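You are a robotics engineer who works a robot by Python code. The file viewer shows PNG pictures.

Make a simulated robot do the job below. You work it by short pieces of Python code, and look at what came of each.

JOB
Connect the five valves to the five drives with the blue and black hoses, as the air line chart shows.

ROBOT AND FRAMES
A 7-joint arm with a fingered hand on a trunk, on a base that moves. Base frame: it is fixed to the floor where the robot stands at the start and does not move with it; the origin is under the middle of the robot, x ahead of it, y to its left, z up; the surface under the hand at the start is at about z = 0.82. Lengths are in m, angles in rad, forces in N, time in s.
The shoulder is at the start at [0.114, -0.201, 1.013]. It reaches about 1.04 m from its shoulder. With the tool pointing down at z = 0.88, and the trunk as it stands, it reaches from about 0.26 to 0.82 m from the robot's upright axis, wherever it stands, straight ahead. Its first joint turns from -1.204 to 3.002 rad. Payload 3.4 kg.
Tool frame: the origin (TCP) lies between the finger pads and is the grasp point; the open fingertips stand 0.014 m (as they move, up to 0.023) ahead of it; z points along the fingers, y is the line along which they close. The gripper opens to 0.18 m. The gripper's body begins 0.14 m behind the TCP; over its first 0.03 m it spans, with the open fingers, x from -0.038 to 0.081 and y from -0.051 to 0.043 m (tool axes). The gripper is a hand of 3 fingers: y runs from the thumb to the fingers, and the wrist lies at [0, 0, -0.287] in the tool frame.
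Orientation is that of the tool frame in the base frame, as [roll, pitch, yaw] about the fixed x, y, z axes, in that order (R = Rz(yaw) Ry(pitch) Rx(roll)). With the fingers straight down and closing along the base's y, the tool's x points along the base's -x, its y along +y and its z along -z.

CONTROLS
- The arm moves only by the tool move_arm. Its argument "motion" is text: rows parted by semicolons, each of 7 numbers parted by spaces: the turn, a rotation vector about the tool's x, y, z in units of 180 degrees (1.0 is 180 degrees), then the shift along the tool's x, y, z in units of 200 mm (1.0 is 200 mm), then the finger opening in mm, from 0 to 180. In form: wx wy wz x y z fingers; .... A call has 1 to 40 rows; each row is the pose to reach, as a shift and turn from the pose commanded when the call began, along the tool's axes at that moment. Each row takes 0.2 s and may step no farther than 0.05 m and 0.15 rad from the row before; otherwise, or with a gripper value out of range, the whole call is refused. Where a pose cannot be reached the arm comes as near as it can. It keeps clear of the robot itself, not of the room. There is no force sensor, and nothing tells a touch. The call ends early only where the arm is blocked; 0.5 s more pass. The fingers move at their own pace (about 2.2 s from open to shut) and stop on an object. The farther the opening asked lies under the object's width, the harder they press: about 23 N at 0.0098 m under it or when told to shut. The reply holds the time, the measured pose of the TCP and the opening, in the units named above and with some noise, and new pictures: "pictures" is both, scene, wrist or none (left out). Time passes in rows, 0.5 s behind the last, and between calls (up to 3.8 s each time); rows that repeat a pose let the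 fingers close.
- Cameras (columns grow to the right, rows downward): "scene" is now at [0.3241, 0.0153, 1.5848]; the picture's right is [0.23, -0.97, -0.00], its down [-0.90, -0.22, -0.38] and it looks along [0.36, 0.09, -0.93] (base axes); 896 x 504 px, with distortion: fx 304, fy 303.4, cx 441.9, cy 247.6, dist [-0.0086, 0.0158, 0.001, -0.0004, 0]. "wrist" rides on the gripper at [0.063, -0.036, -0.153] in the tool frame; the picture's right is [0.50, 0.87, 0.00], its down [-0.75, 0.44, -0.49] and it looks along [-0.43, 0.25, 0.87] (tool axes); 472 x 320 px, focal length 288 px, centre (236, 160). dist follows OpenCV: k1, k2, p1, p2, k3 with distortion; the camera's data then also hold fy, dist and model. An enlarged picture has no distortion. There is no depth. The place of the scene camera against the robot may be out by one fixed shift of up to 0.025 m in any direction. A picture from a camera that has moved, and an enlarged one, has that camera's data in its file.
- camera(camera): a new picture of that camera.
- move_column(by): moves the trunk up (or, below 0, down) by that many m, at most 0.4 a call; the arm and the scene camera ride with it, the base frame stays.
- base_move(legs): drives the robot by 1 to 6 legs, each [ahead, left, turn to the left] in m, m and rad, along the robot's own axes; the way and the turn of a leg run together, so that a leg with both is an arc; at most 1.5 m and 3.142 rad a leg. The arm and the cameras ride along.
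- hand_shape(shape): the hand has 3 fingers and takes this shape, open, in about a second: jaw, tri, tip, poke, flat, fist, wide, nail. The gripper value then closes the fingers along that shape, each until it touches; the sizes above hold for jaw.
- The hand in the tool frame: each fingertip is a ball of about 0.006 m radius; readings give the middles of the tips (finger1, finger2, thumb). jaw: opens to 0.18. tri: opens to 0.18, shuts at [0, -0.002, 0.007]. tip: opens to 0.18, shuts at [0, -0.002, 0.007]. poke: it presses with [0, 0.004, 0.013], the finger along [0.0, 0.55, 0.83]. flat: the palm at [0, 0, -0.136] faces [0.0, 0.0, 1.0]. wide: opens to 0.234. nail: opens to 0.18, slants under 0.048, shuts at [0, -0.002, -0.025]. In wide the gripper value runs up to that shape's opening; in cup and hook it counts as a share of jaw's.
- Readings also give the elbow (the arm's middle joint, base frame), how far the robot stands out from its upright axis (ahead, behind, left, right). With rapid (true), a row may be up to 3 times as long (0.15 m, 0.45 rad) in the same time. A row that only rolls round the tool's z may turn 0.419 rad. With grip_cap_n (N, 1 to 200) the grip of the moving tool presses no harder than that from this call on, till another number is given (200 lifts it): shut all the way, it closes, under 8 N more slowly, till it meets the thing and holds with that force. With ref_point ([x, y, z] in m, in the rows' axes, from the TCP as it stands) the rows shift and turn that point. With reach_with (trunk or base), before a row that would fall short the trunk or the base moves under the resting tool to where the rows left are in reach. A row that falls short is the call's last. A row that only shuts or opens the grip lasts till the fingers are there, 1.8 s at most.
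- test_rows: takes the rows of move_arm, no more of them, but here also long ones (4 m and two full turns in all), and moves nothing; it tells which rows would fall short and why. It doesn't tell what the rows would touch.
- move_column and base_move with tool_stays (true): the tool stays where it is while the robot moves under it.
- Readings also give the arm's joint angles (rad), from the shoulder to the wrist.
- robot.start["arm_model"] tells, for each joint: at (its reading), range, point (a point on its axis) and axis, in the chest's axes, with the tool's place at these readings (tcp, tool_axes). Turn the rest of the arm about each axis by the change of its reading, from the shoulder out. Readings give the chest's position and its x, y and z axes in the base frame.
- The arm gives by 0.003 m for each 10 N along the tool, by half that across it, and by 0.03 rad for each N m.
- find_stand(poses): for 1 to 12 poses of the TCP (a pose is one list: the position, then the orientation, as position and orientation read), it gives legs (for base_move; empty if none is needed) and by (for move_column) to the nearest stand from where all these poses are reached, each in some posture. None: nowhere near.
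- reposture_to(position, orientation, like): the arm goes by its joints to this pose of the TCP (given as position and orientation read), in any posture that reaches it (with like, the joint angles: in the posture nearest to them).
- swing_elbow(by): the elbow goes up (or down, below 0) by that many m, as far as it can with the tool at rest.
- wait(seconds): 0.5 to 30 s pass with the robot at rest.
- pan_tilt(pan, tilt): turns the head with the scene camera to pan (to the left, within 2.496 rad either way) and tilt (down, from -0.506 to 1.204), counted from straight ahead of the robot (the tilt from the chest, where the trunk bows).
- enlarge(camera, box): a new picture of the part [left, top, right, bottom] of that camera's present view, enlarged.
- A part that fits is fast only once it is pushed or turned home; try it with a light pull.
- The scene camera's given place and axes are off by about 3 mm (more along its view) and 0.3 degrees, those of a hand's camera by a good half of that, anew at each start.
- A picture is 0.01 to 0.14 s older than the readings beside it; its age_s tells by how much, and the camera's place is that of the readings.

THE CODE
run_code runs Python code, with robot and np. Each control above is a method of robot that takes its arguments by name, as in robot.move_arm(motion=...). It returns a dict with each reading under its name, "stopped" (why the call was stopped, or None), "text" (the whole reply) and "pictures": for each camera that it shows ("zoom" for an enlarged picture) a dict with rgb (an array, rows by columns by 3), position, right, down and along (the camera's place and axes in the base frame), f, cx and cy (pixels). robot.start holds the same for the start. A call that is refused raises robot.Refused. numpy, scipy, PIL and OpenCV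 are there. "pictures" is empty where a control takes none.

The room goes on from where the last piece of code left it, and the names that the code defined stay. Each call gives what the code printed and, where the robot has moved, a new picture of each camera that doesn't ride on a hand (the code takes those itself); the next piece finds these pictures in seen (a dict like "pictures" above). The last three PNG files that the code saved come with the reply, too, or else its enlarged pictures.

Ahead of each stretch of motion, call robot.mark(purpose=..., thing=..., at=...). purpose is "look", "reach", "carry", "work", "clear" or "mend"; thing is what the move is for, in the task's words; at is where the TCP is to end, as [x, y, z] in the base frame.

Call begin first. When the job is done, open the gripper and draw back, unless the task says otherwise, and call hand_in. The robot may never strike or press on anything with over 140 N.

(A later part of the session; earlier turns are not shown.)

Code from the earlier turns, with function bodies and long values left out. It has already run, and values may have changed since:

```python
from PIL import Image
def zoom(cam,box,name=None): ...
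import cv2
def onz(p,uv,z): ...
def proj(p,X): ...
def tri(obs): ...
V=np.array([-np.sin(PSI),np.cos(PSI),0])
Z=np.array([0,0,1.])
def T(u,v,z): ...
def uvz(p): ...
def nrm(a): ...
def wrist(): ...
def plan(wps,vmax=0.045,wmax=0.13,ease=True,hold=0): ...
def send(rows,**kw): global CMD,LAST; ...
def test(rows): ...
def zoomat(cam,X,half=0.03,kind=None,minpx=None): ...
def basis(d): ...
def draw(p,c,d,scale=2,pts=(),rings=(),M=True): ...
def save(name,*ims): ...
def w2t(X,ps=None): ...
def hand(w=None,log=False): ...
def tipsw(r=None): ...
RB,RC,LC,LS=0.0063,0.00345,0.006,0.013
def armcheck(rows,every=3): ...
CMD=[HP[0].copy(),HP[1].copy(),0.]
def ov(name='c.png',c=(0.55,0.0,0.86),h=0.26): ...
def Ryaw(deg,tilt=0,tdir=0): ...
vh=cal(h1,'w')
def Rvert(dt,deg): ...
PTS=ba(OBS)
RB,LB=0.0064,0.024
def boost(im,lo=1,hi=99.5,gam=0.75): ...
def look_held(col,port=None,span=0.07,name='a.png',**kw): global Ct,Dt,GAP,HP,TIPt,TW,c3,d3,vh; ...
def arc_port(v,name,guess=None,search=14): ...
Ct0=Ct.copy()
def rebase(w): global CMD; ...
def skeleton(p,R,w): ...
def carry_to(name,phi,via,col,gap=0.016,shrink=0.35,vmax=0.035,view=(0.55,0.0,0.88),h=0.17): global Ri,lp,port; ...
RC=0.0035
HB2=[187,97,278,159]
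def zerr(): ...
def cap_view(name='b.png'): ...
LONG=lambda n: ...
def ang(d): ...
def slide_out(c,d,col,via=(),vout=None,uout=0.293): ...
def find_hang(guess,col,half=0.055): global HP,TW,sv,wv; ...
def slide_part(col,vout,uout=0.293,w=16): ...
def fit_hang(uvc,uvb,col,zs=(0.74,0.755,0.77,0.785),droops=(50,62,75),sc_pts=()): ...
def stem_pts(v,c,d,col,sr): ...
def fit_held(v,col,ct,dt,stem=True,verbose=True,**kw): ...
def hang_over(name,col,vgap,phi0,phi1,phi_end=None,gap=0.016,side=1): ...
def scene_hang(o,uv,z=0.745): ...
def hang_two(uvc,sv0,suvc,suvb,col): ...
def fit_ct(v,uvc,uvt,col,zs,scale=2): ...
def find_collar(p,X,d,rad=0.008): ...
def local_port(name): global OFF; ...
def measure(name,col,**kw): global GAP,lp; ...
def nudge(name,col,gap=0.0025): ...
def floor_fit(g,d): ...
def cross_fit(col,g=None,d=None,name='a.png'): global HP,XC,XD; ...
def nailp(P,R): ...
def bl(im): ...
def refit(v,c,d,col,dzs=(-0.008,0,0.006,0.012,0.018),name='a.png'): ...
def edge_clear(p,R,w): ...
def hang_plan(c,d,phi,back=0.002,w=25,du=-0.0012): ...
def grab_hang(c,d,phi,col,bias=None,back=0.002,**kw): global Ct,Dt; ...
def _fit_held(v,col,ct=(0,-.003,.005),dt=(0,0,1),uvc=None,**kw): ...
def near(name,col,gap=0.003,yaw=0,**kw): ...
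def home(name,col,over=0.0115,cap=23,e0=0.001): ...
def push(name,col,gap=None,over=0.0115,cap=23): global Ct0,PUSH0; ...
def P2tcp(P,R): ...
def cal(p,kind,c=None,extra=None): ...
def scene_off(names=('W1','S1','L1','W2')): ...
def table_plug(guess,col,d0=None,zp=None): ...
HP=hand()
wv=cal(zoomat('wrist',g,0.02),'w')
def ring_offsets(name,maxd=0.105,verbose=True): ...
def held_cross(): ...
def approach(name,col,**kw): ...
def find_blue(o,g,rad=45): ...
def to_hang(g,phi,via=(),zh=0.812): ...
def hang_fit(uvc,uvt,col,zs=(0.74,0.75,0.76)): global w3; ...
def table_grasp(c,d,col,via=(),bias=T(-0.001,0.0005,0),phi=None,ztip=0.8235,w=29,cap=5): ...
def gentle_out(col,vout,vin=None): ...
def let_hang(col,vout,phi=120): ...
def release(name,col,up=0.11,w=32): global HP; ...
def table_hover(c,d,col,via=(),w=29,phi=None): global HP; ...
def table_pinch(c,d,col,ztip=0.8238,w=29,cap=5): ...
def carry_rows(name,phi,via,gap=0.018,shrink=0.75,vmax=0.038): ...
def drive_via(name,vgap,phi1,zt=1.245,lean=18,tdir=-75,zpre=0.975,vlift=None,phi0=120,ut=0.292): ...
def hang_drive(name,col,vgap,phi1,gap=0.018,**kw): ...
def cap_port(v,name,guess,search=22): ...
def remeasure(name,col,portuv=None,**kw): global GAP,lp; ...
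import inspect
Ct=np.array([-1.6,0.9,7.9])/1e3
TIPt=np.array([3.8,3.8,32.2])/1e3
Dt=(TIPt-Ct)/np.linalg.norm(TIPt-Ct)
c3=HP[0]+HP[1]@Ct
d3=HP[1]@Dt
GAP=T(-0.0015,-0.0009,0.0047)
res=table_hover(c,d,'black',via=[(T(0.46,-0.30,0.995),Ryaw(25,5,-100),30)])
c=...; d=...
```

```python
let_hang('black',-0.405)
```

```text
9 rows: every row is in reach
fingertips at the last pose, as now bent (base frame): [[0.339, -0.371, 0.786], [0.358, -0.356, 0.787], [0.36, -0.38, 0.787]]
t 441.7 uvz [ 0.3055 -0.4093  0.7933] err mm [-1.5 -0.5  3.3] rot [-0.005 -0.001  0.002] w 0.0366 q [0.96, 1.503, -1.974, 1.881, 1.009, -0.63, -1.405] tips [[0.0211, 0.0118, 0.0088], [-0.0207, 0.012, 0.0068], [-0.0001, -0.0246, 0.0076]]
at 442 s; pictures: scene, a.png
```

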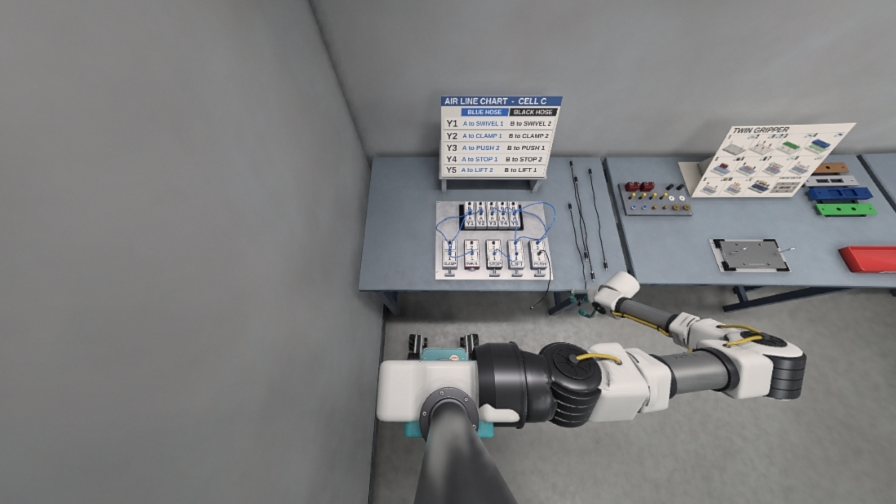

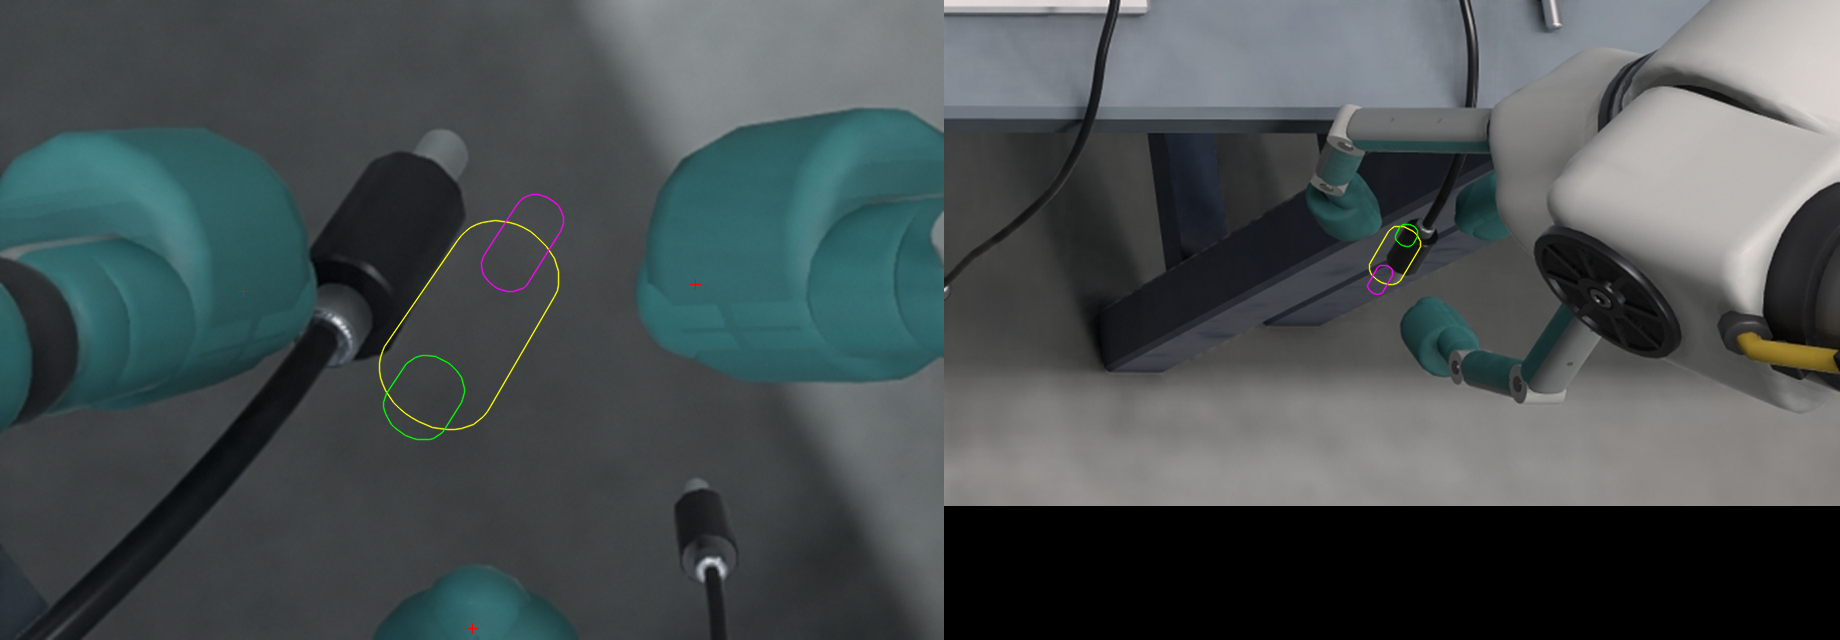

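```python
cc,dd=hang_fit((328,335),(443,152),'black',zs=(0.75,0.76,0.77))
o=ov('b.png',(0.33,-0.22,0.6),0.08)
WV1=wv
```

```text
158 [ 0.3146 -0.4177  0.7502] [-0.3172 -0.0268 -0.948 ]
155 [ 0.3146 -0.4178  0.7505] [-0.3164 -0.0262 -0.9483]
155 [ 0.3146 -0.4177  0.7503] [-0.3168 -0.0268 -0.9481]
215 [ 0.3143 -0.4181  0.7517] [-0.314  -0.0228 -0.9492]
213 [ 0.3143 -0.418   0.7517] [-0.3135 -0.0233 -0.9493]
213 [ 0.3143 -0.4181  0.7518] [-0.3135 -0.0234 -0.9493]
214 [ 0.3143 -0.418   0.7517] [-0.3138 -0.0239 -0.9492]
at 442 s; pictures: a.png, b.png
```

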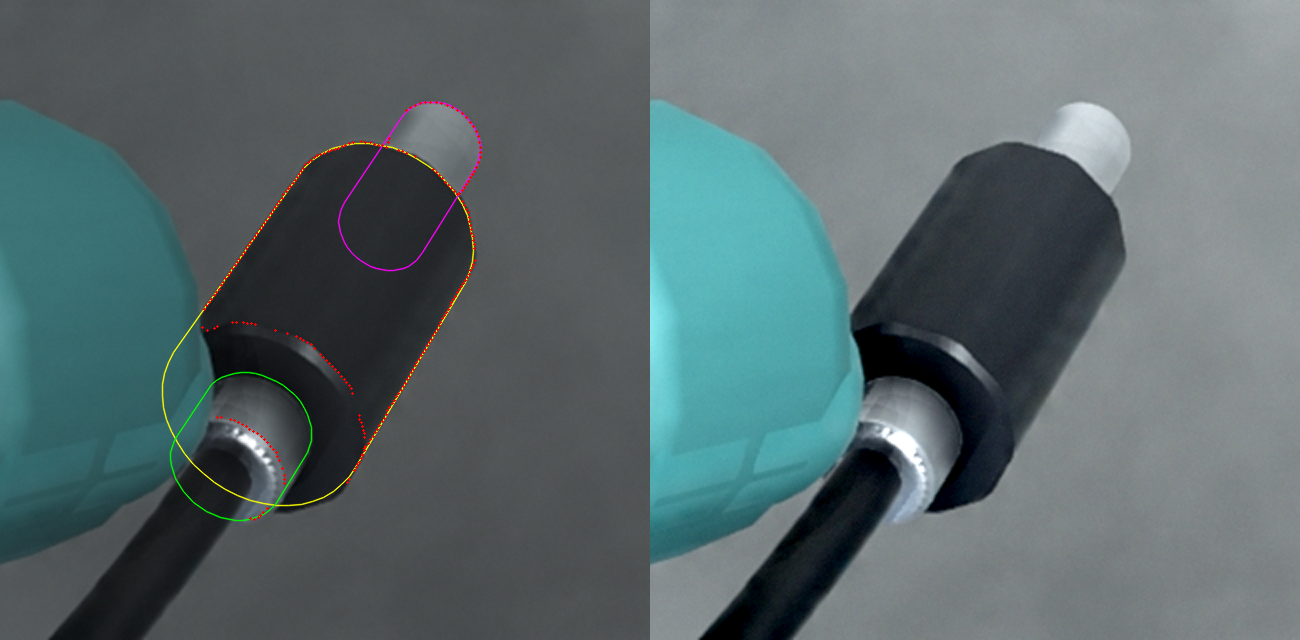

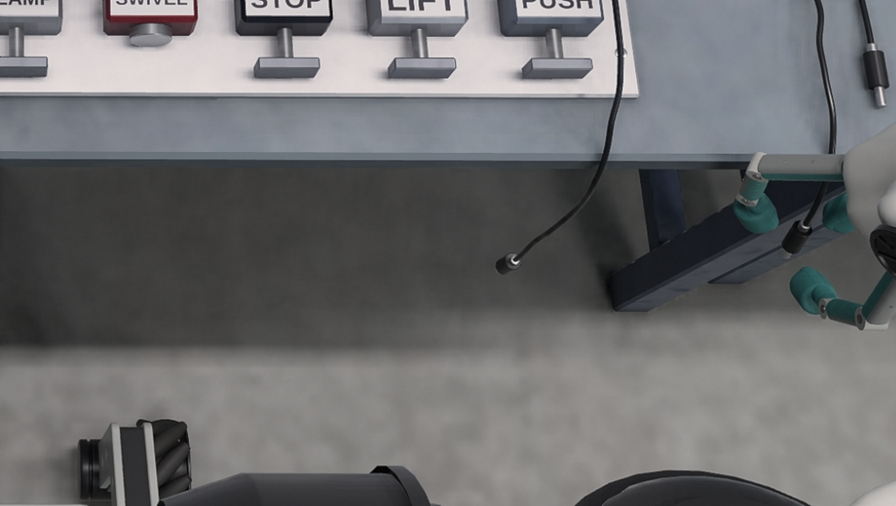

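```python
X,e=tri([(WV1,np.array([711,570])/2),(o,(513,259))]);print('P1 free collar',uvz(X),e)
FREE={'P1':X}
r=grab_hang(cc,dd,120,'black',back=0.0025)
```

```text
P1 free collar [ 0.3292 -0.2721  0.5876] [7.507607881158092e-05, 7.507607881151626e-05]
droop 72 tilt -7.0 theta 25
bias [-1.2 -0.3  2.9]
clear [7, 7, 4, 3]
7 rows: every row is in reach
fingertips at the last pose, as now bent (base frame): [[0.337, -0.38, 0.751], [0.37, -0.355, 0.756], [0.376, -0.397, 0.757]]
t 444.5 uvz [ 0.3131 -0.4193  0.7606] err mm [-0.7 -1.6  1.9] rot [-0.003  0.004  0.003] w 0.012 q [0.873, 1.457, -1.997, 1.784, 0.841, -0.449, -1.265] tips [[0.0076, 0.0048, 0.0074], [-0.009, 0.0045, 0.0067], [-0.0006, -0.0101, 0.0065]]
  front 27 stem 36 score 138 tip before stem [ 5.3  0.8 29.9]
  tool c [-0.4 -0.9  5.6] d [0.2291 0.0659 0.9712] theta 13.8 tip [ 5.3  0.8 29.9] dist to fingers [ 9.2 10.2  9.3] axial [ 4.  -0.5  0.2]
at 445 s; pictures: scene, a.png
```

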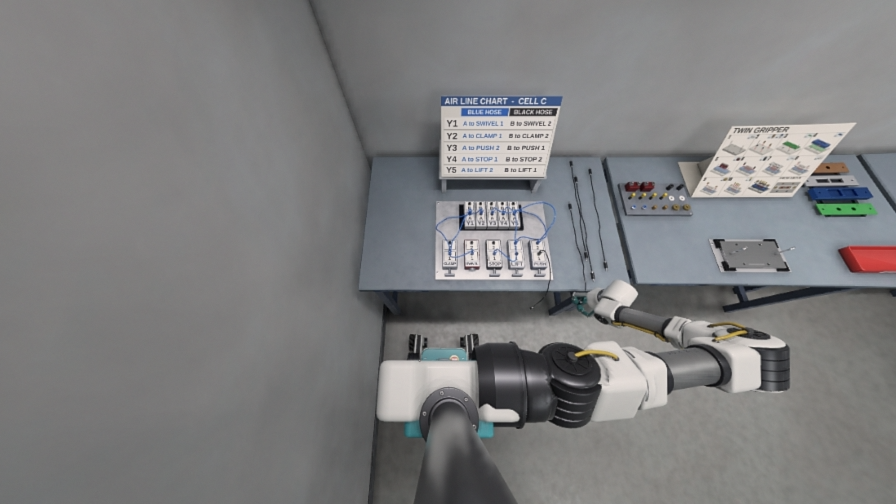

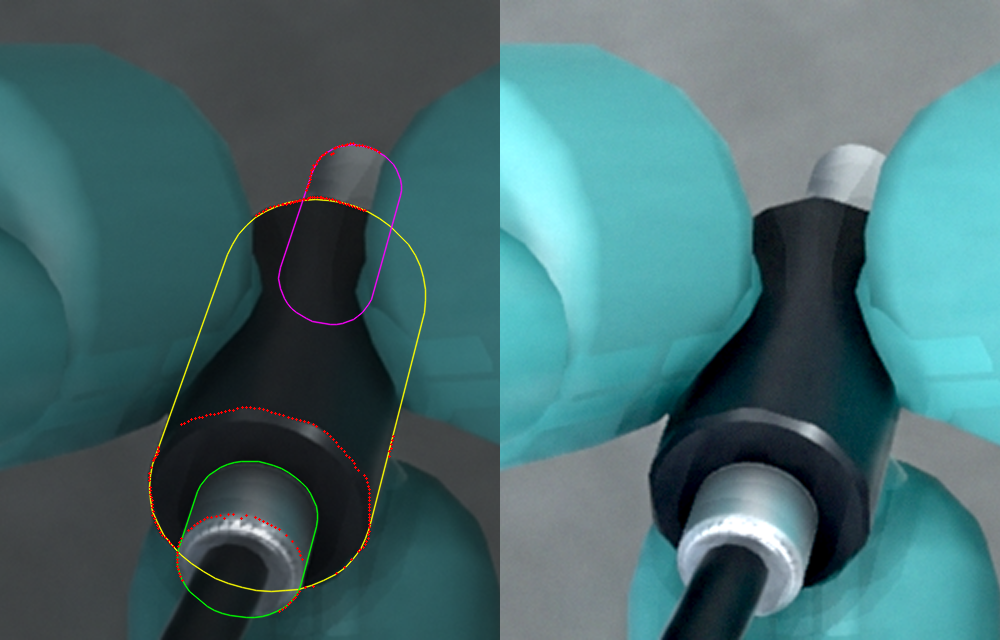

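```python
def drive_via2(name,vgap,phi1,zt=1.245,lean=18,tdir=-75,phi0=120,ut=0.292,vlift=None,uf=0.295):
    v0=CMD[0]@V;f=lambda t:phi0+(phi1-phi0)*t;vl=v0+0.06 if vlift is None else vlift
    return [(T(0.305,v0,0.86),Ryaw(f(0.02),0)),(T(0.298,0.5*(v0+vl),1.04),Ryaw(f(0.2),0.5*lean,tdir*0.6)),(T(ut,vl-0.008,zt-0.05),Ryaw(f(0.38),0.85*lean,tdir)),(T(ut,vl+0.005,zt),Ryaw(f(0.56),lean,tdir)),
         (T(uf,vl+0.4*(vgap-vl),zt-0.06),Ryaw(f(0.8),lean+1,tdir*0.55)),(T(uf+0.005,vgap-0.018,1.11),Ryaw(f(1),19,-10)),(T(0.355,vgap,1.035),Ryaw(f(1),17))]
def Rin(phi,shrink=0.75):
    return Rvert(nrm(Dt*[shrink,shrink,1]),phi)
for zt,lean_,tdir,ut in [(1.255,19,-75,0.282),(1.245,18,-75,0.292),(1.245,22,-80,0.292)]:
    via=drive_via2('L1',-0.2,-25,zt,lean_,tdir,ut=ut)+[(T(0.44,-0.185,1.005),Rin(-25))]
    rows=plan([(p,R,0) for p,R in via],vmax=0.038);t=test(rows)
    if 'every row' in t: break
armcheck(rows)
```

```text
32 rows: every row is in reach
fingertips at the last pose, as now bent (base frame): [[0.464, -0.125, 0.999], [0.459, -0.141, 1.002], [0.446, -0.127, 1.002]]
   0 tcp [ 0.31 -0.42  0.78] wrist [ 0.28 -0.42  1.06] elbow [ 0.07 -0.46  1.36] [ 0.9  1.5 -2.   1.8  0.9 -0.5 -1.3] 0.0 0.61
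   3 tcp [ 0.3  -0.42  0.89] wrist [ 0.31 -0.42  1.18] elbow [ 0.03 -0.46  1.41] [ 1.   1.7 -1.8  2.   1.3 -0.9 -1.5] 0.0 0.48
   6 tcp [ 0.3 -0.4  1. ] wrist [ 0.33 -0.42  1.28] elbow [-0.01 -0.46  1.43] [ 1.1  1.8 -1.6  2.1  1.5 -1.2 -1.3] 0.0 0.37
   9 tcp [ 0.29 -0.38  1.11] wrist [ 0.32 -0.43  1.39] elbow [-0.04 -0.46  1.45] [ 1.2  1.9 -1.3  2.2  1.8 -1.5 -1.1] 0.0 0.33
   12 tcp [ 0.28 -0.36  1.21] wrist [ 0.3  -0.44  1.49] elbow [-0.06 -0.45  1.46] [ 1.2  1.9 -1.   2.2  2.1 -1.7 -0.8] 0.0 0.35
   15 tcp [ 0.28 -0.35  1.25] wrist [ 0.31 -0.44  1.53] elbow [-0.06 -0.45  1.49] [ 1.   1.9 -0.8  2.1  2.2 -1.7 -0.4] 0.0 0.31
   18 tcp [ 0.29 -0.33  1.23] wrist [ 0.34 -0.4   1.51] elbow [-0.03 -0.45  1.51] [ 0.8  1.9 -0.6  2.2  2.2 -1.7  0. ] 0.0 0.35
   21 tcp [ 0.3  -0.29  1.19] wrist [ 0.37 -0.35  1.46] elbow [ 0.02 -0.46  1.49] [ 0.5  1.8 -0.4  2.2  2.1 -1.6  0.5] 0.0 0.28
   24 tcp [ 0.3  -0.23  1.13] wrist [ 0.38 -0.26  1.41] elbow [ 0.08 -0.46  1.38] [ 0.4  1.5 -0.3  2.4  1.9 -1.8  1.2] 0.0 0.14
   27 tcp [ 0.34 -0.2   1.05] wrist [ 0.42 -0.21  1.32] elbow [ 0.13 -0.44  1.32] [ 0.7  1.3 -0.8  2.3  1.6 -1.8  1.4] 0.0 0.19
   30 tcp [ 0.43 -0.19  1.01] wrist [ 0.47 -0.15  1.29] elbow [ 0.2  -0.41  1.3 ] [ 0.9  1.1 -1.2  2.2  1.3 -1.7  1.5] 0.0 0.26
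   31 tcp [ 0.44 -0.18  1.  ] wrist [ 0.47 -0.15  1.29] elbow [ 0.21 -0.4   1.31] [ 1.   1.1 -1.3  2.2  1.3 -1.7  1.5] 0.0 0.28
at 445 s; pictures: scene
```

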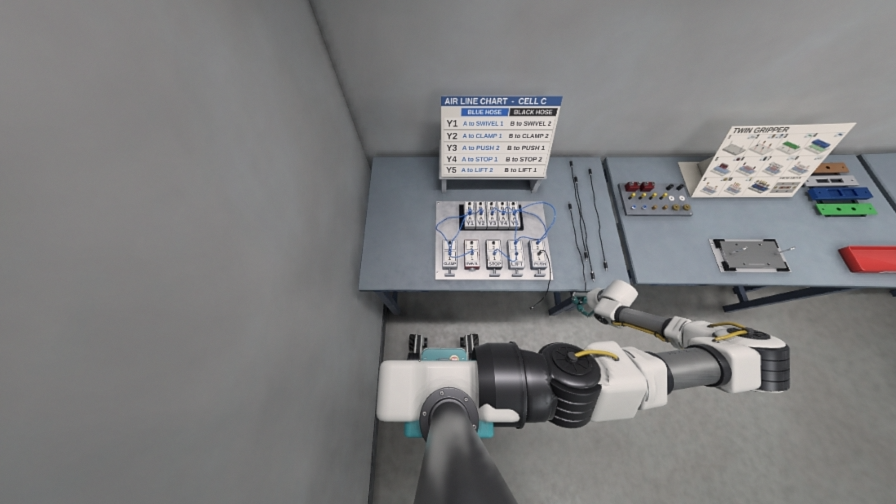

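```python
robot.mark(purpose='carry',thing='black hose to LIFT 1',at=[float(x) for x in PTS['L1']+0.03*Z])
r=send(rows);look_held('black',span=0.1,name='c.png')
WB=cal(wrist(),'w');Image.fromarray(cv2.resize(WB['rgb'],None,fx=2,fy=2,interpolation=cv2.INTER_CUBIC)).save('a.png');o=ov('b.png',(0.47,-0.15,0.84),0.2)
```

```text
t 451.4 uvz [ 0.4384 -0.1844  1.0072] err mm [-1.7  0.4  2.2] rot [-0.001  0.001 -0.002] w 0.012 q [1.096, 1.117, -1.367, 2.182, 1.309, -1.686, 1.499] tips [[0.0077, 0.0042, 0.0068], [-0.0076, 0.0037, 0.0067], [-0.0006, -0.0118, 0.0055]]
  front 30 stem 39 score 142 tip before stem [ 4.8 -1.3 30.2]
  tool c [-0.4 -2.3  5.7] d [0.2036 0.0385 0.9783] theta 12.0 tip [ 4.7 -1.3 30.1] dist to fingers [9.9 9.5 9.5] axial [ 3.  -0.2 -0.6]
at 454 s; pictures: scene, c.png, a.png, b.png
```

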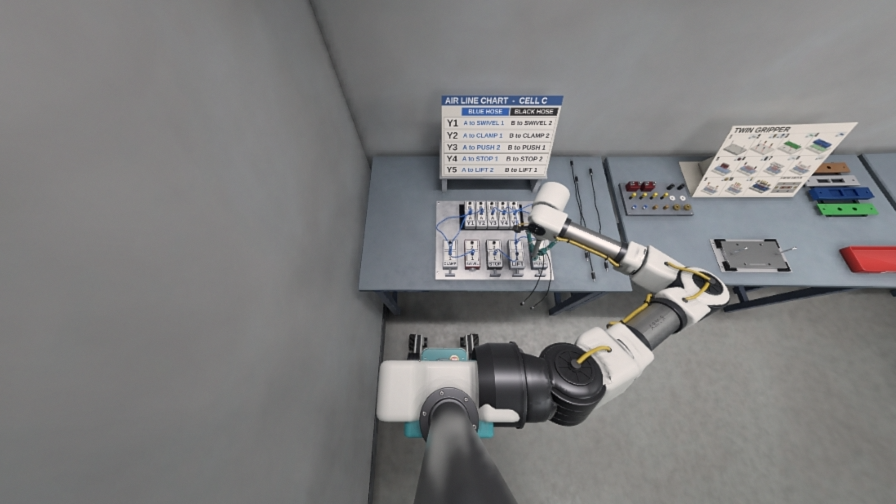

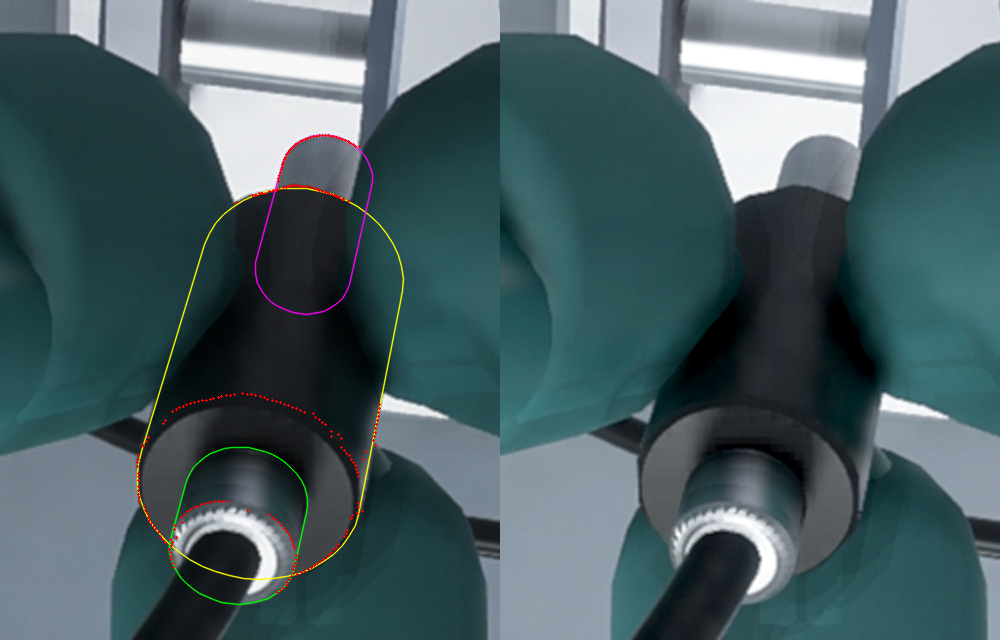

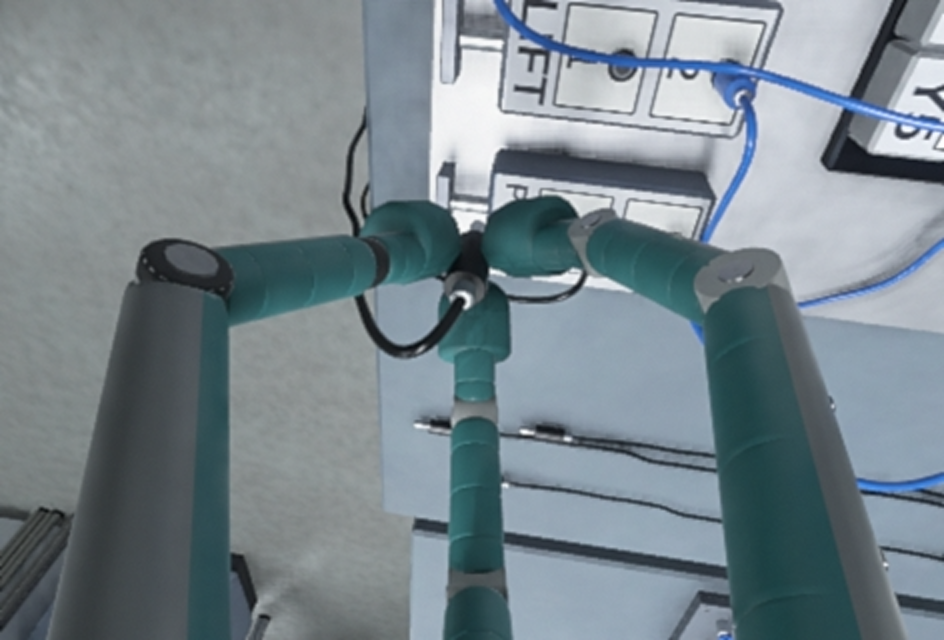

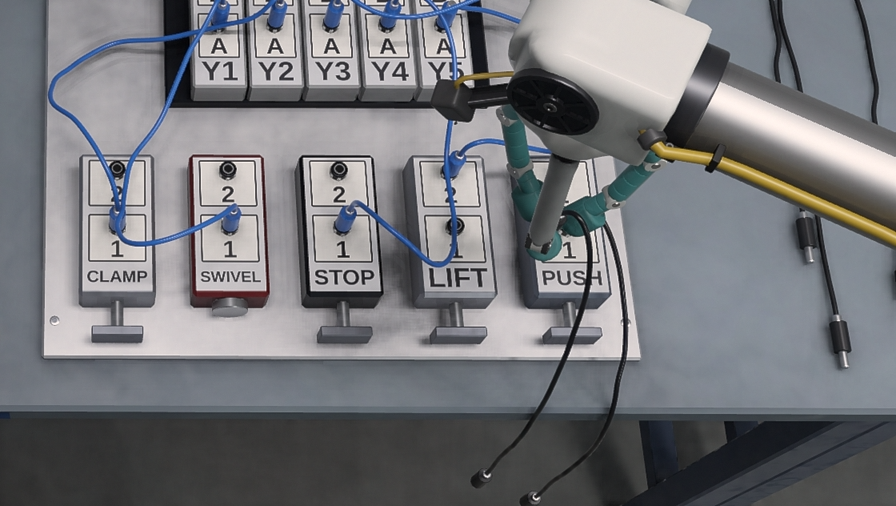

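```python
def bluemask(v):
    x=v['rgb'].astype(float);return (x[...,2]-np.maximum(x[...,0],x[...,1]*0.95)>35)&(x[...,2]>90)
def curve_tri(va,uvs,vb,mask=None,zr=(0.83,1.03)):
    m=cv2.GaussianBlur((bluemask(vb) if mask is None else mask).astype(np.float32),(0,0),0.8);out=[]
    for uv in uvs:
        zs=np.arange(zr[0],zr[1],0.0005);P=np.array([onz(va,uv,z) for z in zs]);q=proj(vb,P)
        val=cv2.remap(m,q[:,0].astype(np.float32)[None],q[:,1].astype(np.float32)[None],cv2.INTER_LINEAR,borderValue=0)[0]>0.4
        idx=np.where(val)[0];gs=np.split(idx,np.where(np.diff(idx)>1)[0]+1) if len(idx) else []
        print(uv,[tuple(np.round(uvz(P[g].mean(0)),3)) for g in gs]);out.append([P[g].mean(0) for g in gs])
    return out
B_=curve_tri(o,[(420,257),(437,266),(451,258),(454,240),(452,220),(449,200),(448,180),(449,140),(451,120)],WB)
```

```text
(420, 257) []
(437, 266) []
(451, 258) [(np.float64(0.442), np.float64(-0.136), np.float64(0.907))]
(454, 240) [(np.float64(0.462), np.float64(-0.142), np.float64(0.894))]
(452, 220) [(np.float64(0.491), np.float64(-0.151), np.float64(0.86)), (np.float64(0.439), np.float64(-0.117), np.float64(0.994))]
(449, 200) [(np.float64(0.51), np.float64(-0.151), np.float64(0.855))]
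(448, 180) [(np.float64(0.523), np.float64(-0.149), np.float64(0.865))]
(449, 140) [(np.float64(0.548), np.float64(-0.147), np.float64(0.887)), (np.float64(0.522), np.float64(-0.133), np.float64(0.944))]
(451, 120) [(np.float64(0.566), np.float64(-0.15), np.float64(0.886))]
at 454 s; pictures: none, as the robot has not moved
```

```python
zw=cal(zoom('wrist',[236,0,396,108]),'w');zs=cal(zoomat('scene',T(0.49,-0.13,0.9),0.05),'s')
save('a.png',zw['rgb'],zs['rgb'])
from scipy.ndimage import distance_transform_edt
m=bluemask(zw);dt=distance_transform_edt(m)
x=zw['rgb'].astype(float)
print(zw['f'],zw['rgb'].shape)
for cx in range(30,470,30):
    col=dt[:,cx];y=int(col[:120].argmax());print(cx,y,round(2*col[y]-1,1),end=' | ')
print()
pts=[]
for cx in range(22,120,8):
    ys=np.where(m[:110,cx])[0]
    if len(ys): pts.append((cx,float(ys.mean())))
_=curve_tri(zw,pts,zs)
```

```text
848.4 (320, 472, 3)
30 0 1.0 | 60 30 16.0 | 90 54 15.1 | 120 68 15.1 | 150 77 13.6 | 180 83 15.1 | 210 88 15.0 | 240 91 15.0 | 270 93 15.0 | 300 94 15.0 | 330 96 15.0 | 360 98 15.0 | 390 103 17.4 | 420 108 15.1 | 450 117 15.1 | 
(30, 0.5) [(np.float64(0.429), np.float64(-0.123), np.float64(0.932)), (np.float64(0.437), np.float64(-0.11), np.float64(1.023))]
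(38, 8.0) [(np.float64(0.431), np.float64(-0.125), np.float64(0.929)), (np.float64(0.438), np.float64(-0.112), np.float64(1.018))]
(46, 13.5) [(np.float64(0.432), np.float64(-0.127), np.float64(0.925)), (np.float64(0.439), np.float64(-0.113), np.float64(1.016))]
(54, 23.0) [(np.float64(0.434), np.float64(-0.129), np.float64(0.924)), (np.float64(0.439), np.float64(-0.116), np.float64(1.003))]
(62, 31.5) [(np.float64(0.436), np.float64(-0.13), np.float64(0.924)), (np.float64(0.44), np.float64(-0.118), np.float64(0.994))]
(70, 39.5) [(np.float64(0.44), np.float64(-0.126), np.float64(0.959))]
(78, 46.0) [(np.float64(0.442), np.float64(-0.128), np.float64(0.952))]
(86, 51.0) [(np.float64(0.443), np.float64(-0.129), np.float64(0.948))]
(94, 56.0) [(np.float64(0.445), np.float64(-0.131), np.float64(0.943))]
(102, 60.0) [(np.float64(0.447), np.float64(-0.133), np.float64(0.934))]
(110, 63.5) [(np.float64(0.449), np.float64(-0.136), np.float64(0.926))]
(118, 66.5) [(np.float64(0.451), np.float64(-0.137), np.float64(0.919))]
at 454 s; pictures: a.png
```

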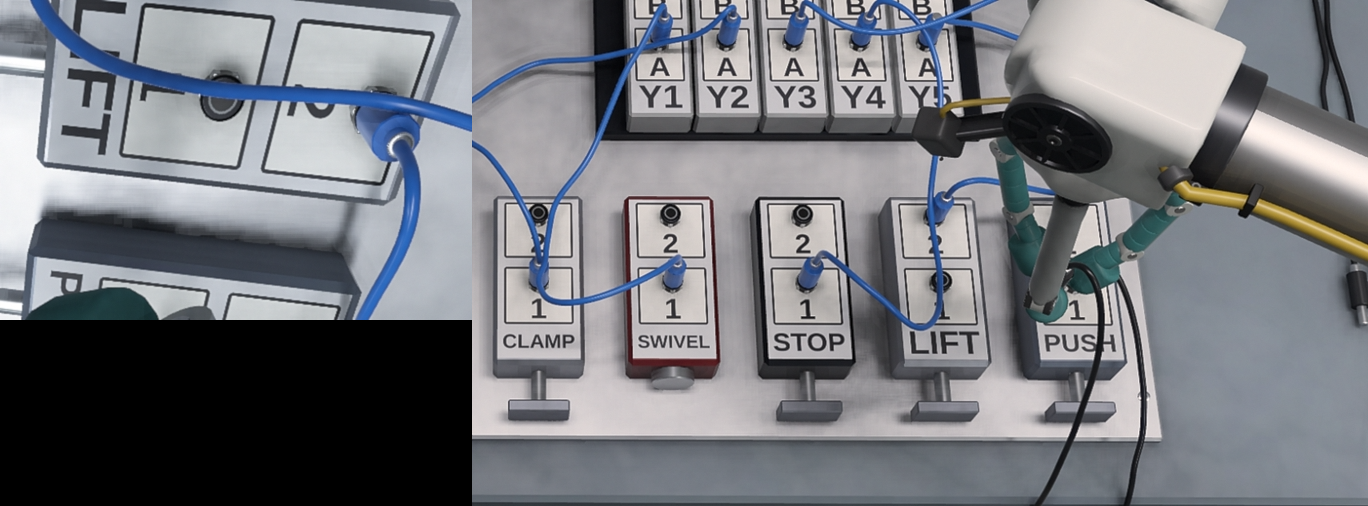

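```python
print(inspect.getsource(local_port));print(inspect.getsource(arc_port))
r=carry_to('L1',-25,[(T(0.468,-0.183,0.948),None),(T(0.478,-0.171,0.921),None)],'black',gap=0.014,shrink=0.85,vmax=0.028,view=(0.47,-0.15,0.84),h=0.17)
```

```text
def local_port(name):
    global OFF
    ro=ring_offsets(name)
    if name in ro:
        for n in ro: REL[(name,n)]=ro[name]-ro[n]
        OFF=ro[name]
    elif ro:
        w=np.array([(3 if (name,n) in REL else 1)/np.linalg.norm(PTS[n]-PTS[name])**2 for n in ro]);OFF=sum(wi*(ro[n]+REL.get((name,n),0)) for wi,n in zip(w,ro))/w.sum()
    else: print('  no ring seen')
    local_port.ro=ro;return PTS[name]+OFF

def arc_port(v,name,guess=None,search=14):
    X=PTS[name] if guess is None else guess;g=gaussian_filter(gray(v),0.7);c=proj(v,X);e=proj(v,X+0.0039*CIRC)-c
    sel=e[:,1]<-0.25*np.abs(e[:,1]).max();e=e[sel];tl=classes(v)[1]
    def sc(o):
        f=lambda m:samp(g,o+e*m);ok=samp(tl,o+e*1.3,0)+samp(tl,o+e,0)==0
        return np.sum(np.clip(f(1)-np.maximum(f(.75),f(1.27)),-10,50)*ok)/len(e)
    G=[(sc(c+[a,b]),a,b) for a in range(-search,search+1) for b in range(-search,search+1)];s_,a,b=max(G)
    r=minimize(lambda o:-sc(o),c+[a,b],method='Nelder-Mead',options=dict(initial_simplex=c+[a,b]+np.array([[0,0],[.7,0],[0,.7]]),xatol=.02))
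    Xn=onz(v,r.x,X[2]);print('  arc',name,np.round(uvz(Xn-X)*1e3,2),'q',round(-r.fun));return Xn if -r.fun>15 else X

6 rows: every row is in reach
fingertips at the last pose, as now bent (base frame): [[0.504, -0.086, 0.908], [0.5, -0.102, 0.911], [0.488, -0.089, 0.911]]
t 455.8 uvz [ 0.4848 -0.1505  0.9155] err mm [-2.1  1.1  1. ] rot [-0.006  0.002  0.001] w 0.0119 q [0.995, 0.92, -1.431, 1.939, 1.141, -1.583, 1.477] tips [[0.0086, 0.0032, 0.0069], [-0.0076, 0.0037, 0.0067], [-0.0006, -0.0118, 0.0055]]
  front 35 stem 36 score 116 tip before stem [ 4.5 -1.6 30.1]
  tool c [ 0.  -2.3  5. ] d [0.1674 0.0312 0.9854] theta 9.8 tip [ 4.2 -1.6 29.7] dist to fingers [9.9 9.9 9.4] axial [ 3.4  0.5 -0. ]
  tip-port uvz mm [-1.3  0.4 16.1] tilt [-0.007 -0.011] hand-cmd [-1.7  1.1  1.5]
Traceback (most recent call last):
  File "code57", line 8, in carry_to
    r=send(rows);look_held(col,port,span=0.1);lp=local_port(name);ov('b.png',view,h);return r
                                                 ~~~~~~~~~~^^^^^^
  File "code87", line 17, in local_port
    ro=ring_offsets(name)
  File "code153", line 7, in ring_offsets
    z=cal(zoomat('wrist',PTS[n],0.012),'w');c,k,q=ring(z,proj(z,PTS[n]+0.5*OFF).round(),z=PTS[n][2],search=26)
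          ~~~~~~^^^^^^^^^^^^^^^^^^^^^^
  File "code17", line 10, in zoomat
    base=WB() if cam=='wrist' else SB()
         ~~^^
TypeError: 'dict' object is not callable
at 460 s; pictures: scene, a.png
```

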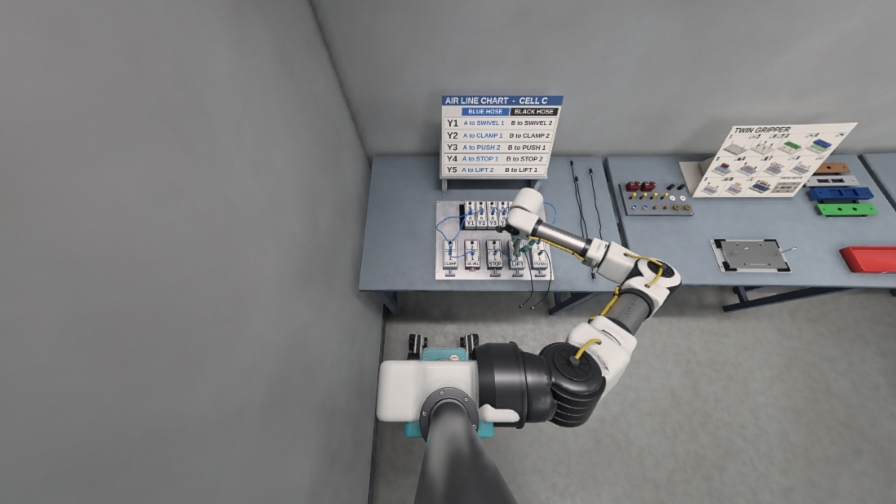

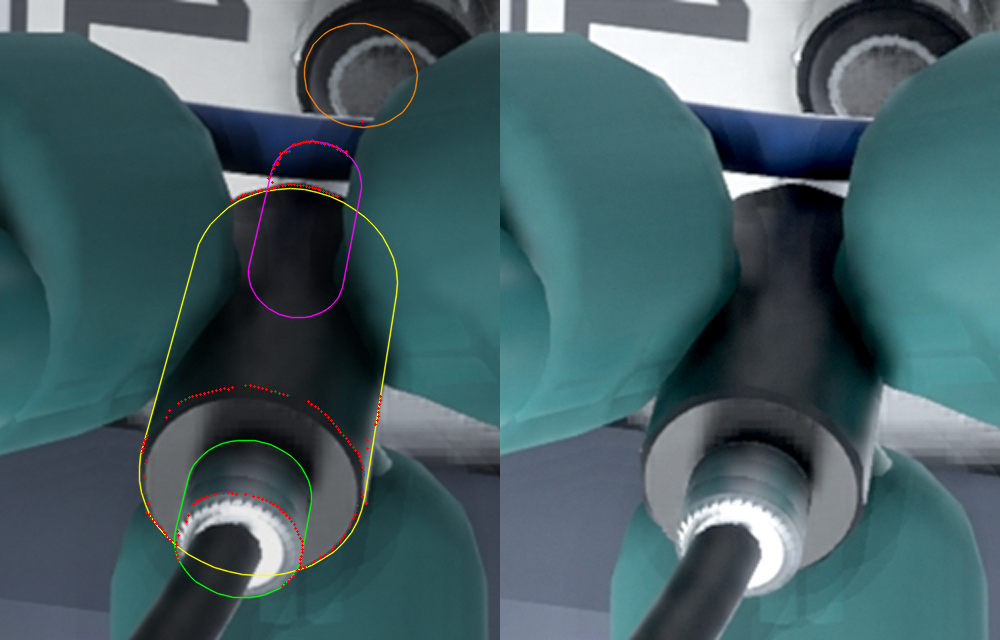

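```python
import linecache
WBpic=WB
WB=lambda:robot.camera(camera='wrist')['pictures']['wrist']
lp=local_port('L1');print('lp',uvz(lp),uvz(lp-PTS['L1'])*1e3)
for z in (0.885,0.89,0.895,0.90,0.905,0.91):
    X_=onz(vh,((300+220)/2,148/2),z);dep=(X_-vh['position'])@vh['along'];print(z,np.round(uvz(X_-lp)*1e3,1),'width mm',round(31/vh['f']*dep*1e3,2))
print('tip',uvz(HP[0]+HP[1]@TIPt-lp)*1e3)
w_=wrist();save('a.png',cv2.resize(w_['rgb'],None,fx=2,fy=2,interpolation=cv2.INTER_CUBIC));o=ov('b.png',(0.47,-0.15,0.86),0.1)
```

```text
rings {}
  no ring seen
lp [ 0.485  -0.1521  0.87  ] [ 1.3908 -0.8818  0.    ]
0.885 [-4.1  2.7 15. ] width mm 4.09
0.89 [-3.7  5.4 20. ] width mm 3.98
0.895 [-3.4  8.1 25. ] width mm 3.86
0.9 [-3.  10.8 30. ] width mm 3.74
0.905 [-2.7 13.5 35. ] width mm 3.63
0.91 [-2.3 16.2 40. ] width mm 3.51
tip [-2.7405  1.3177 16.0721]
at 466 s; pictures: a.png, b.png
```

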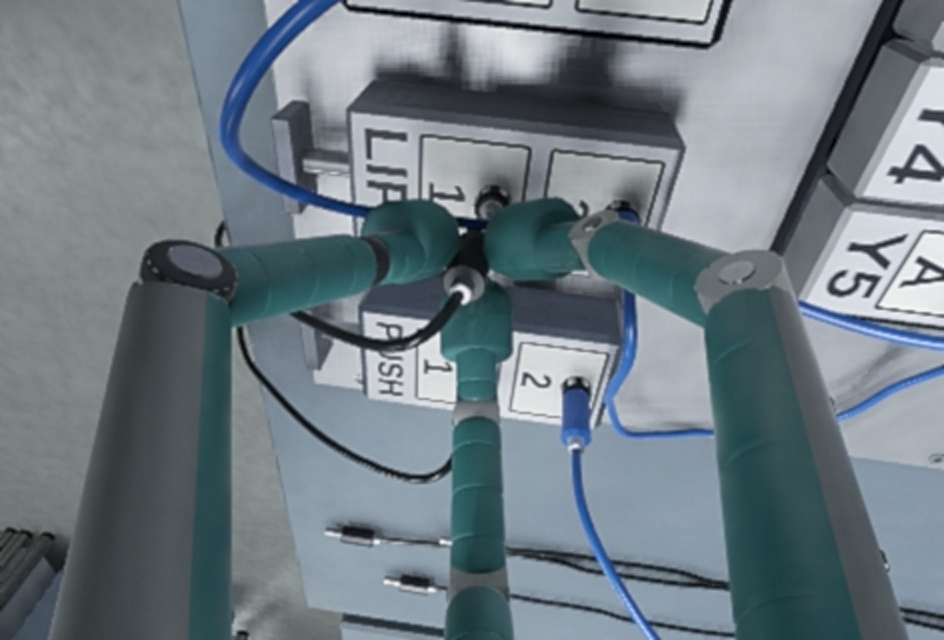

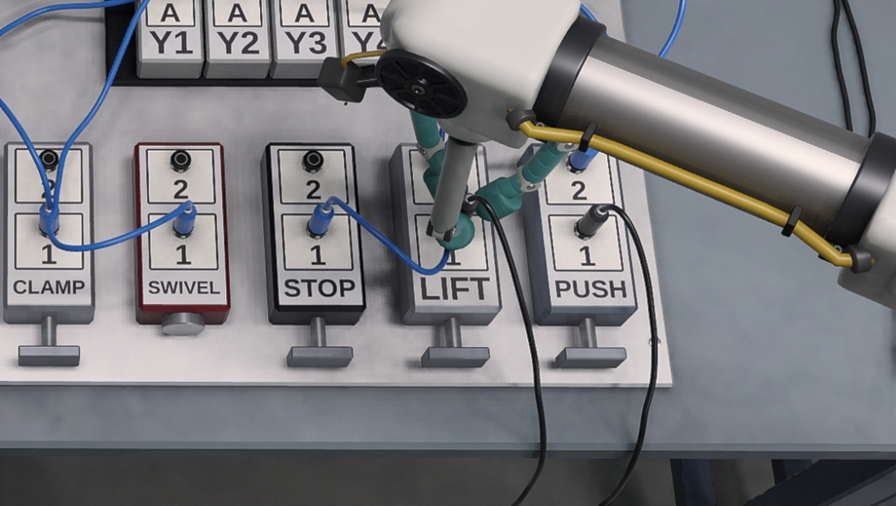

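```python
lp0=lp.copy();Ct_,Dt_,TIP_=Ct.copy(),Dt.copy(),TIPt.copy()
near('L1','black',gap=0.0035);print(uvz(lp-lp0)*1e3)
```

```text
t 470.6 uvz [ 0.4865 -0.1514  0.9028] err mm [-3.1  1.7  0.9] rot [-0.005 -0.002  0.002] w 0.0108 q [0.986, 0.916, -1.45, 1.913, 1.124, -1.538, 1.463] tips [[0.0071, 0.0043, 0.0072], [-0.0071, 0.0056, 0.0069], [-0.0001, -0.0113, 0.007]]
  front 55 stem 53 score 72 tip before stem [13.3 -9.  34.3]
  tool c [ 1.3 -3.6 12.3] d [ 0.3853 -0.1369  0.9126] theta 24.1 tip [10.9 -7.  35.1] dist to fingers [10.4  9.9  8.4] axial [-3.4 -9.3 -4.2]
  rings {}
  no ring seen
  arc L1 [-0.14 -1.6   0.  ] q 36
  gap uvz mm [-2.88  7.93 -2.57] tilt [-0.052  0.277]
[-0.1449 -1.6003  0.    ]
at 476 s; pictures: scene, a.png
```

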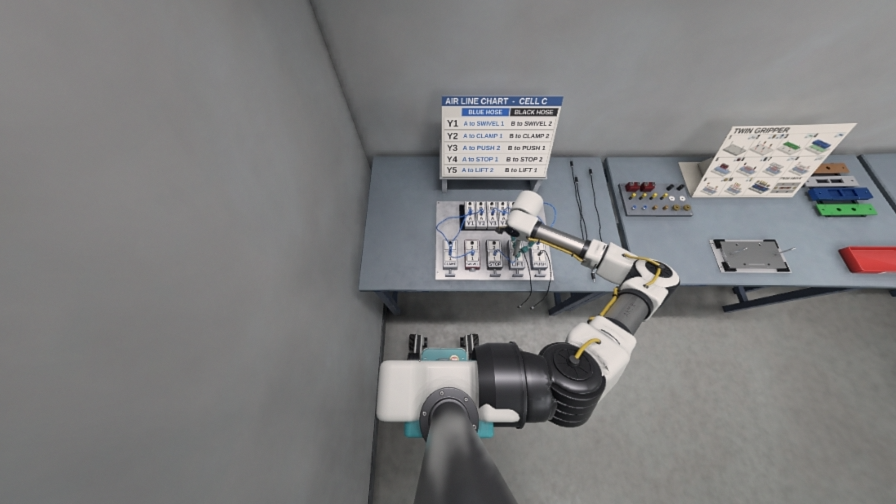

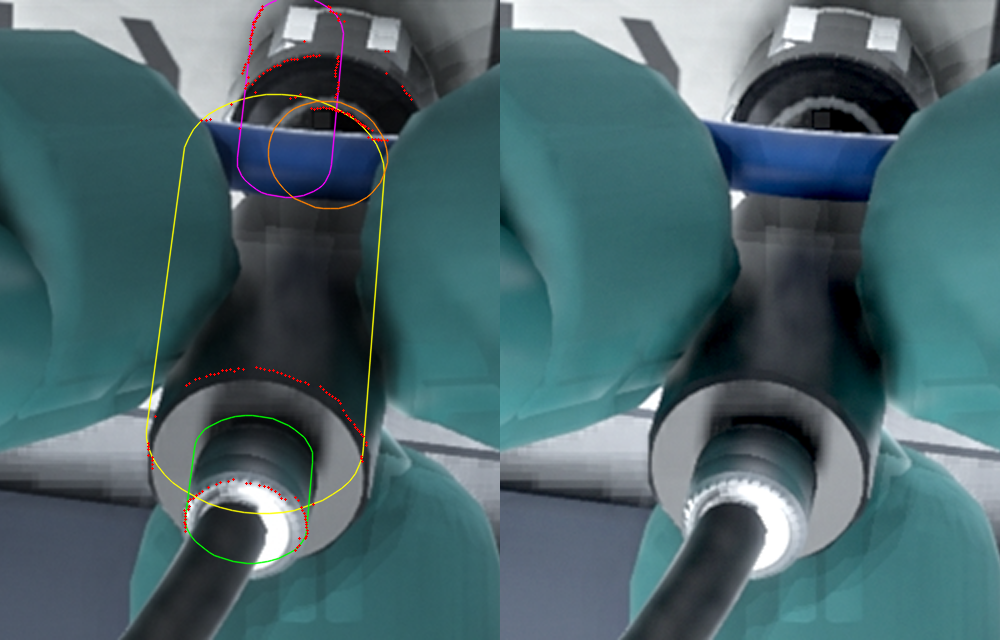

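```python
def set_held(ct,dt,dpx=(0,0),dax=0.0,rings=None,gam=0.6):
    """plug pose in hand = given pose shifted by dpx (2x picture px) and dax along axis"""
    global Ct,Dt,TIPt,c3,d3,GAP
    c=HP[0]+HP[1]@ct;d3=HP[1]@dt;dep=(c-0.012*d3-vh['position'])@vh['along']
    c3=c+(dpx[0]*vh['right']+dpx[1]*vh['down'])/2/vh['f']*dep+dax*d3
    Ct,Dt=w2t(c3,HP),np.array(dt);TIPt=Ct+(LB/2+LS)*Dt;GAP=HP[0]+HP[1]@TIPt-lp
    print('c',np.round(Ct*1e3,1),'tip',np.round(TIPt*1e3,1),'gap',np.round(uvz(GAP)*1e3,2),'tilt',np.round(uvz(d3)[:2],3))
    vb=dict(vh);vb['rgb']=boost(vh['rgb'],gam=gam);im=draw(vb,c3,d3,rings=[lp],M=False)
    a_,b_=basis(d3);th=np.linspace(0,6.2832,40)
    for r_,s_ in ((RB,-LB/2),(RC,-LB/2-LC)):
        q=proj(vh,c3+s_*d3+r_*(np.outer(np.cos(th),a_)+np.outer(np.sin(th),b_)));cv2.polylines(im,[np.round((q+.5)*2-.5).astype(np.int32)],True,(255,0,0),1,cv2.LINE_AA)
    save('a.png',im[:,220:720],draw(vb,None,None)[:,220:720])
lp=lp0.copy()
set_held(Ct_,Dt_,(7,-18))
```

```text
c [ 1.  -2.4  5.5] tip [ 5.2 -1.7 30.2] gap [-0.12 -0.43  3.06] tilt [0.002 0.001]
at 476 s; pictures: a.png
```

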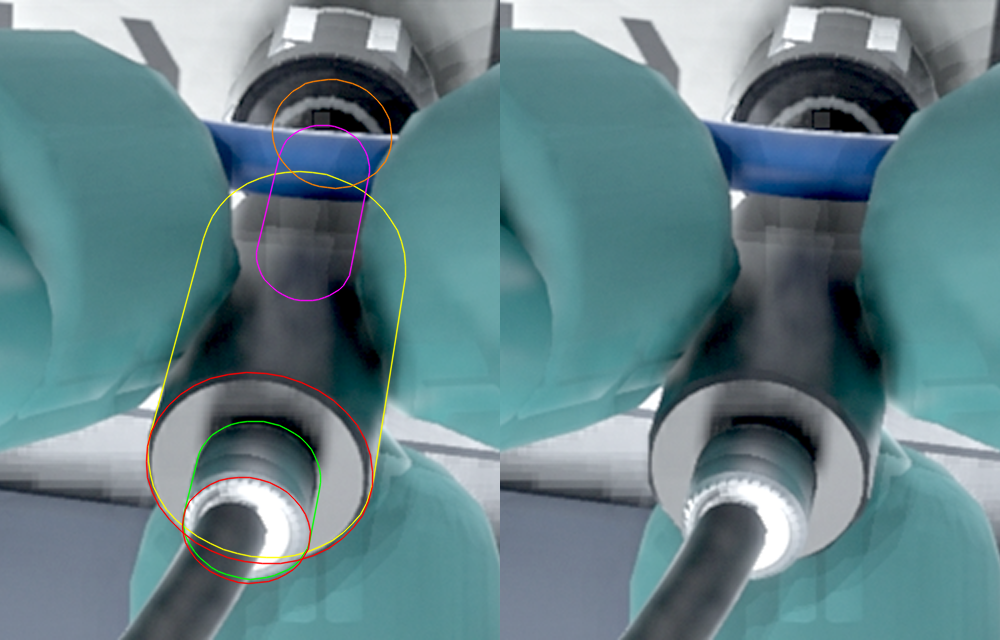

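```python
lp=onz(vh,((328+220)/2,154/2),PTS['L1'][2]);GAP=HP[0]+HP[1]@TIPt-lp;print(uvz(GAP)*1e3)
def push2(name,col,over=0.012,k=0.7):
    """push without the automatic fit; stops if blocked at the mouth"""
    global Ct0,PUSH0
    lat=-GAP*[1,1,0]*k;R=CMD[1];p0=CMD[0]+lat-GAP[2]*Z;Ct0=Ct.copy();e0=zerr();PUSH0=p0.copy()
    robot.mark(purpose='work',thing='%s hose into %s'%(col,LONG(name)),at=[float(x) for x in p0-0.013*Z])
    send([(p0+h*Z,R,0) for h in (0.0,-0.004,-0.008)]);e=zerr()-min(max(e0,0.0005),0.002);print('  blocked by mm',round(e*1e3,1))
    if e>0.0034: cap_view();print('NOT ENTERED?');return False
    send([(p0-h*Z,R,0) for h in (0.010,0.015,0.020,0.013+over)],grip_cap_n=23);e=zerr()-min(max(e0,0.0005),0.002)
    print('  push mm',round(e*1e3,1),'hand travel past entry',round((0.013+over-e)*1e3,1));cap_view();push.e=e
    z=zoom('wrist',HB2);save('a.png',cv2.resize(boost(z['rgb'],gam=0.6),None,fx=2,fy=2,interpolation=cv2.INTER_CUBIC));return True
push2('L1','black')
```

```text
[-0.0537  1.11    3.0593]
t 480.8 uvz [ 0.4877 -0.1513  0.8978] err mm [-2.   2.8  7. ] rot [-0.004 -0.004  0.002] w 0.012 q [0.977, 0.911, -1.45, 1.899, 1.117, -1.527, 1.457] tips [[0.006, 0.0056, 0.006], [-0.0072, 0.0037, 0.0059], [-0.0002, -0.013, 0.0071]]
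  blocked by mm 6.4
NOT ENTERED?
at 481 s; pictures: scene, b.png
```

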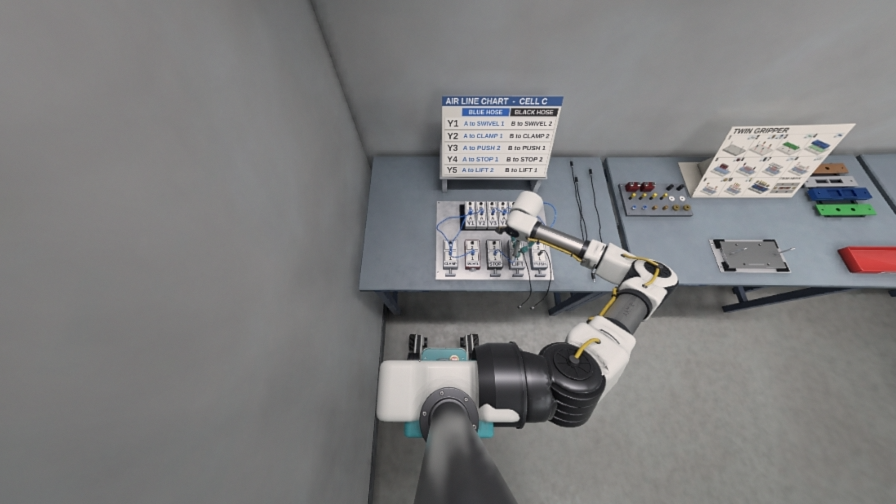

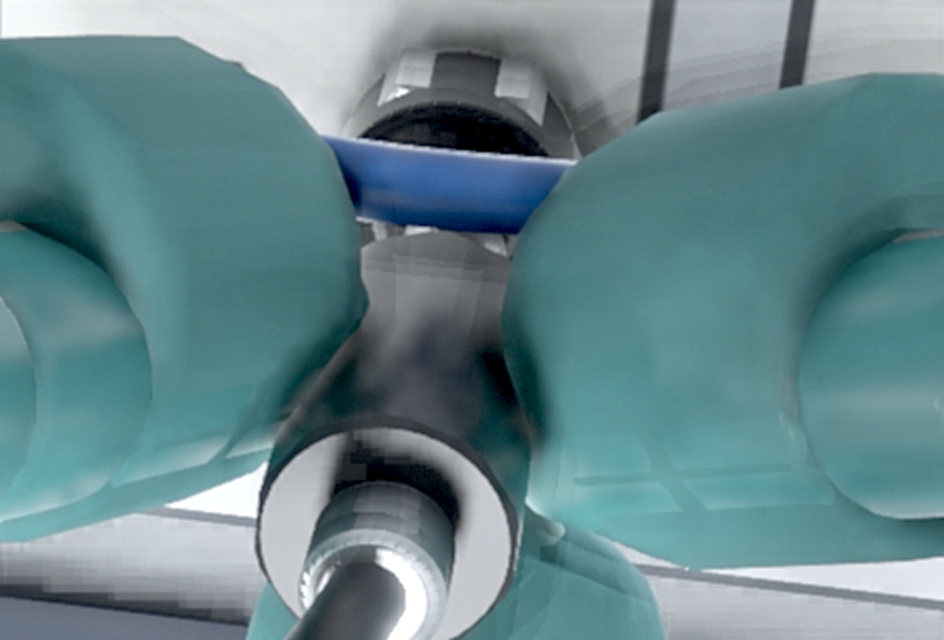

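```python
HP=hand(log=True);TW=tipsw();vh=cal(zoom('wrist',HB2),'w');Ct1,Dt1=Ct.copy(),Dt.copy()
set_held(Ct1,Dt1,(0,0));print(uvz(HP[0]-CMD[0])*1e3)
```

```text
c [ 1.  -2.4  5.5] tip [ 5.2 -1.7 30.2] gap [ 0.81  1.74 -1.41] tilt [0.006 0.001]
[-1.3868  1.234   8.323 ]
at 481 s; pictures: a.png
```

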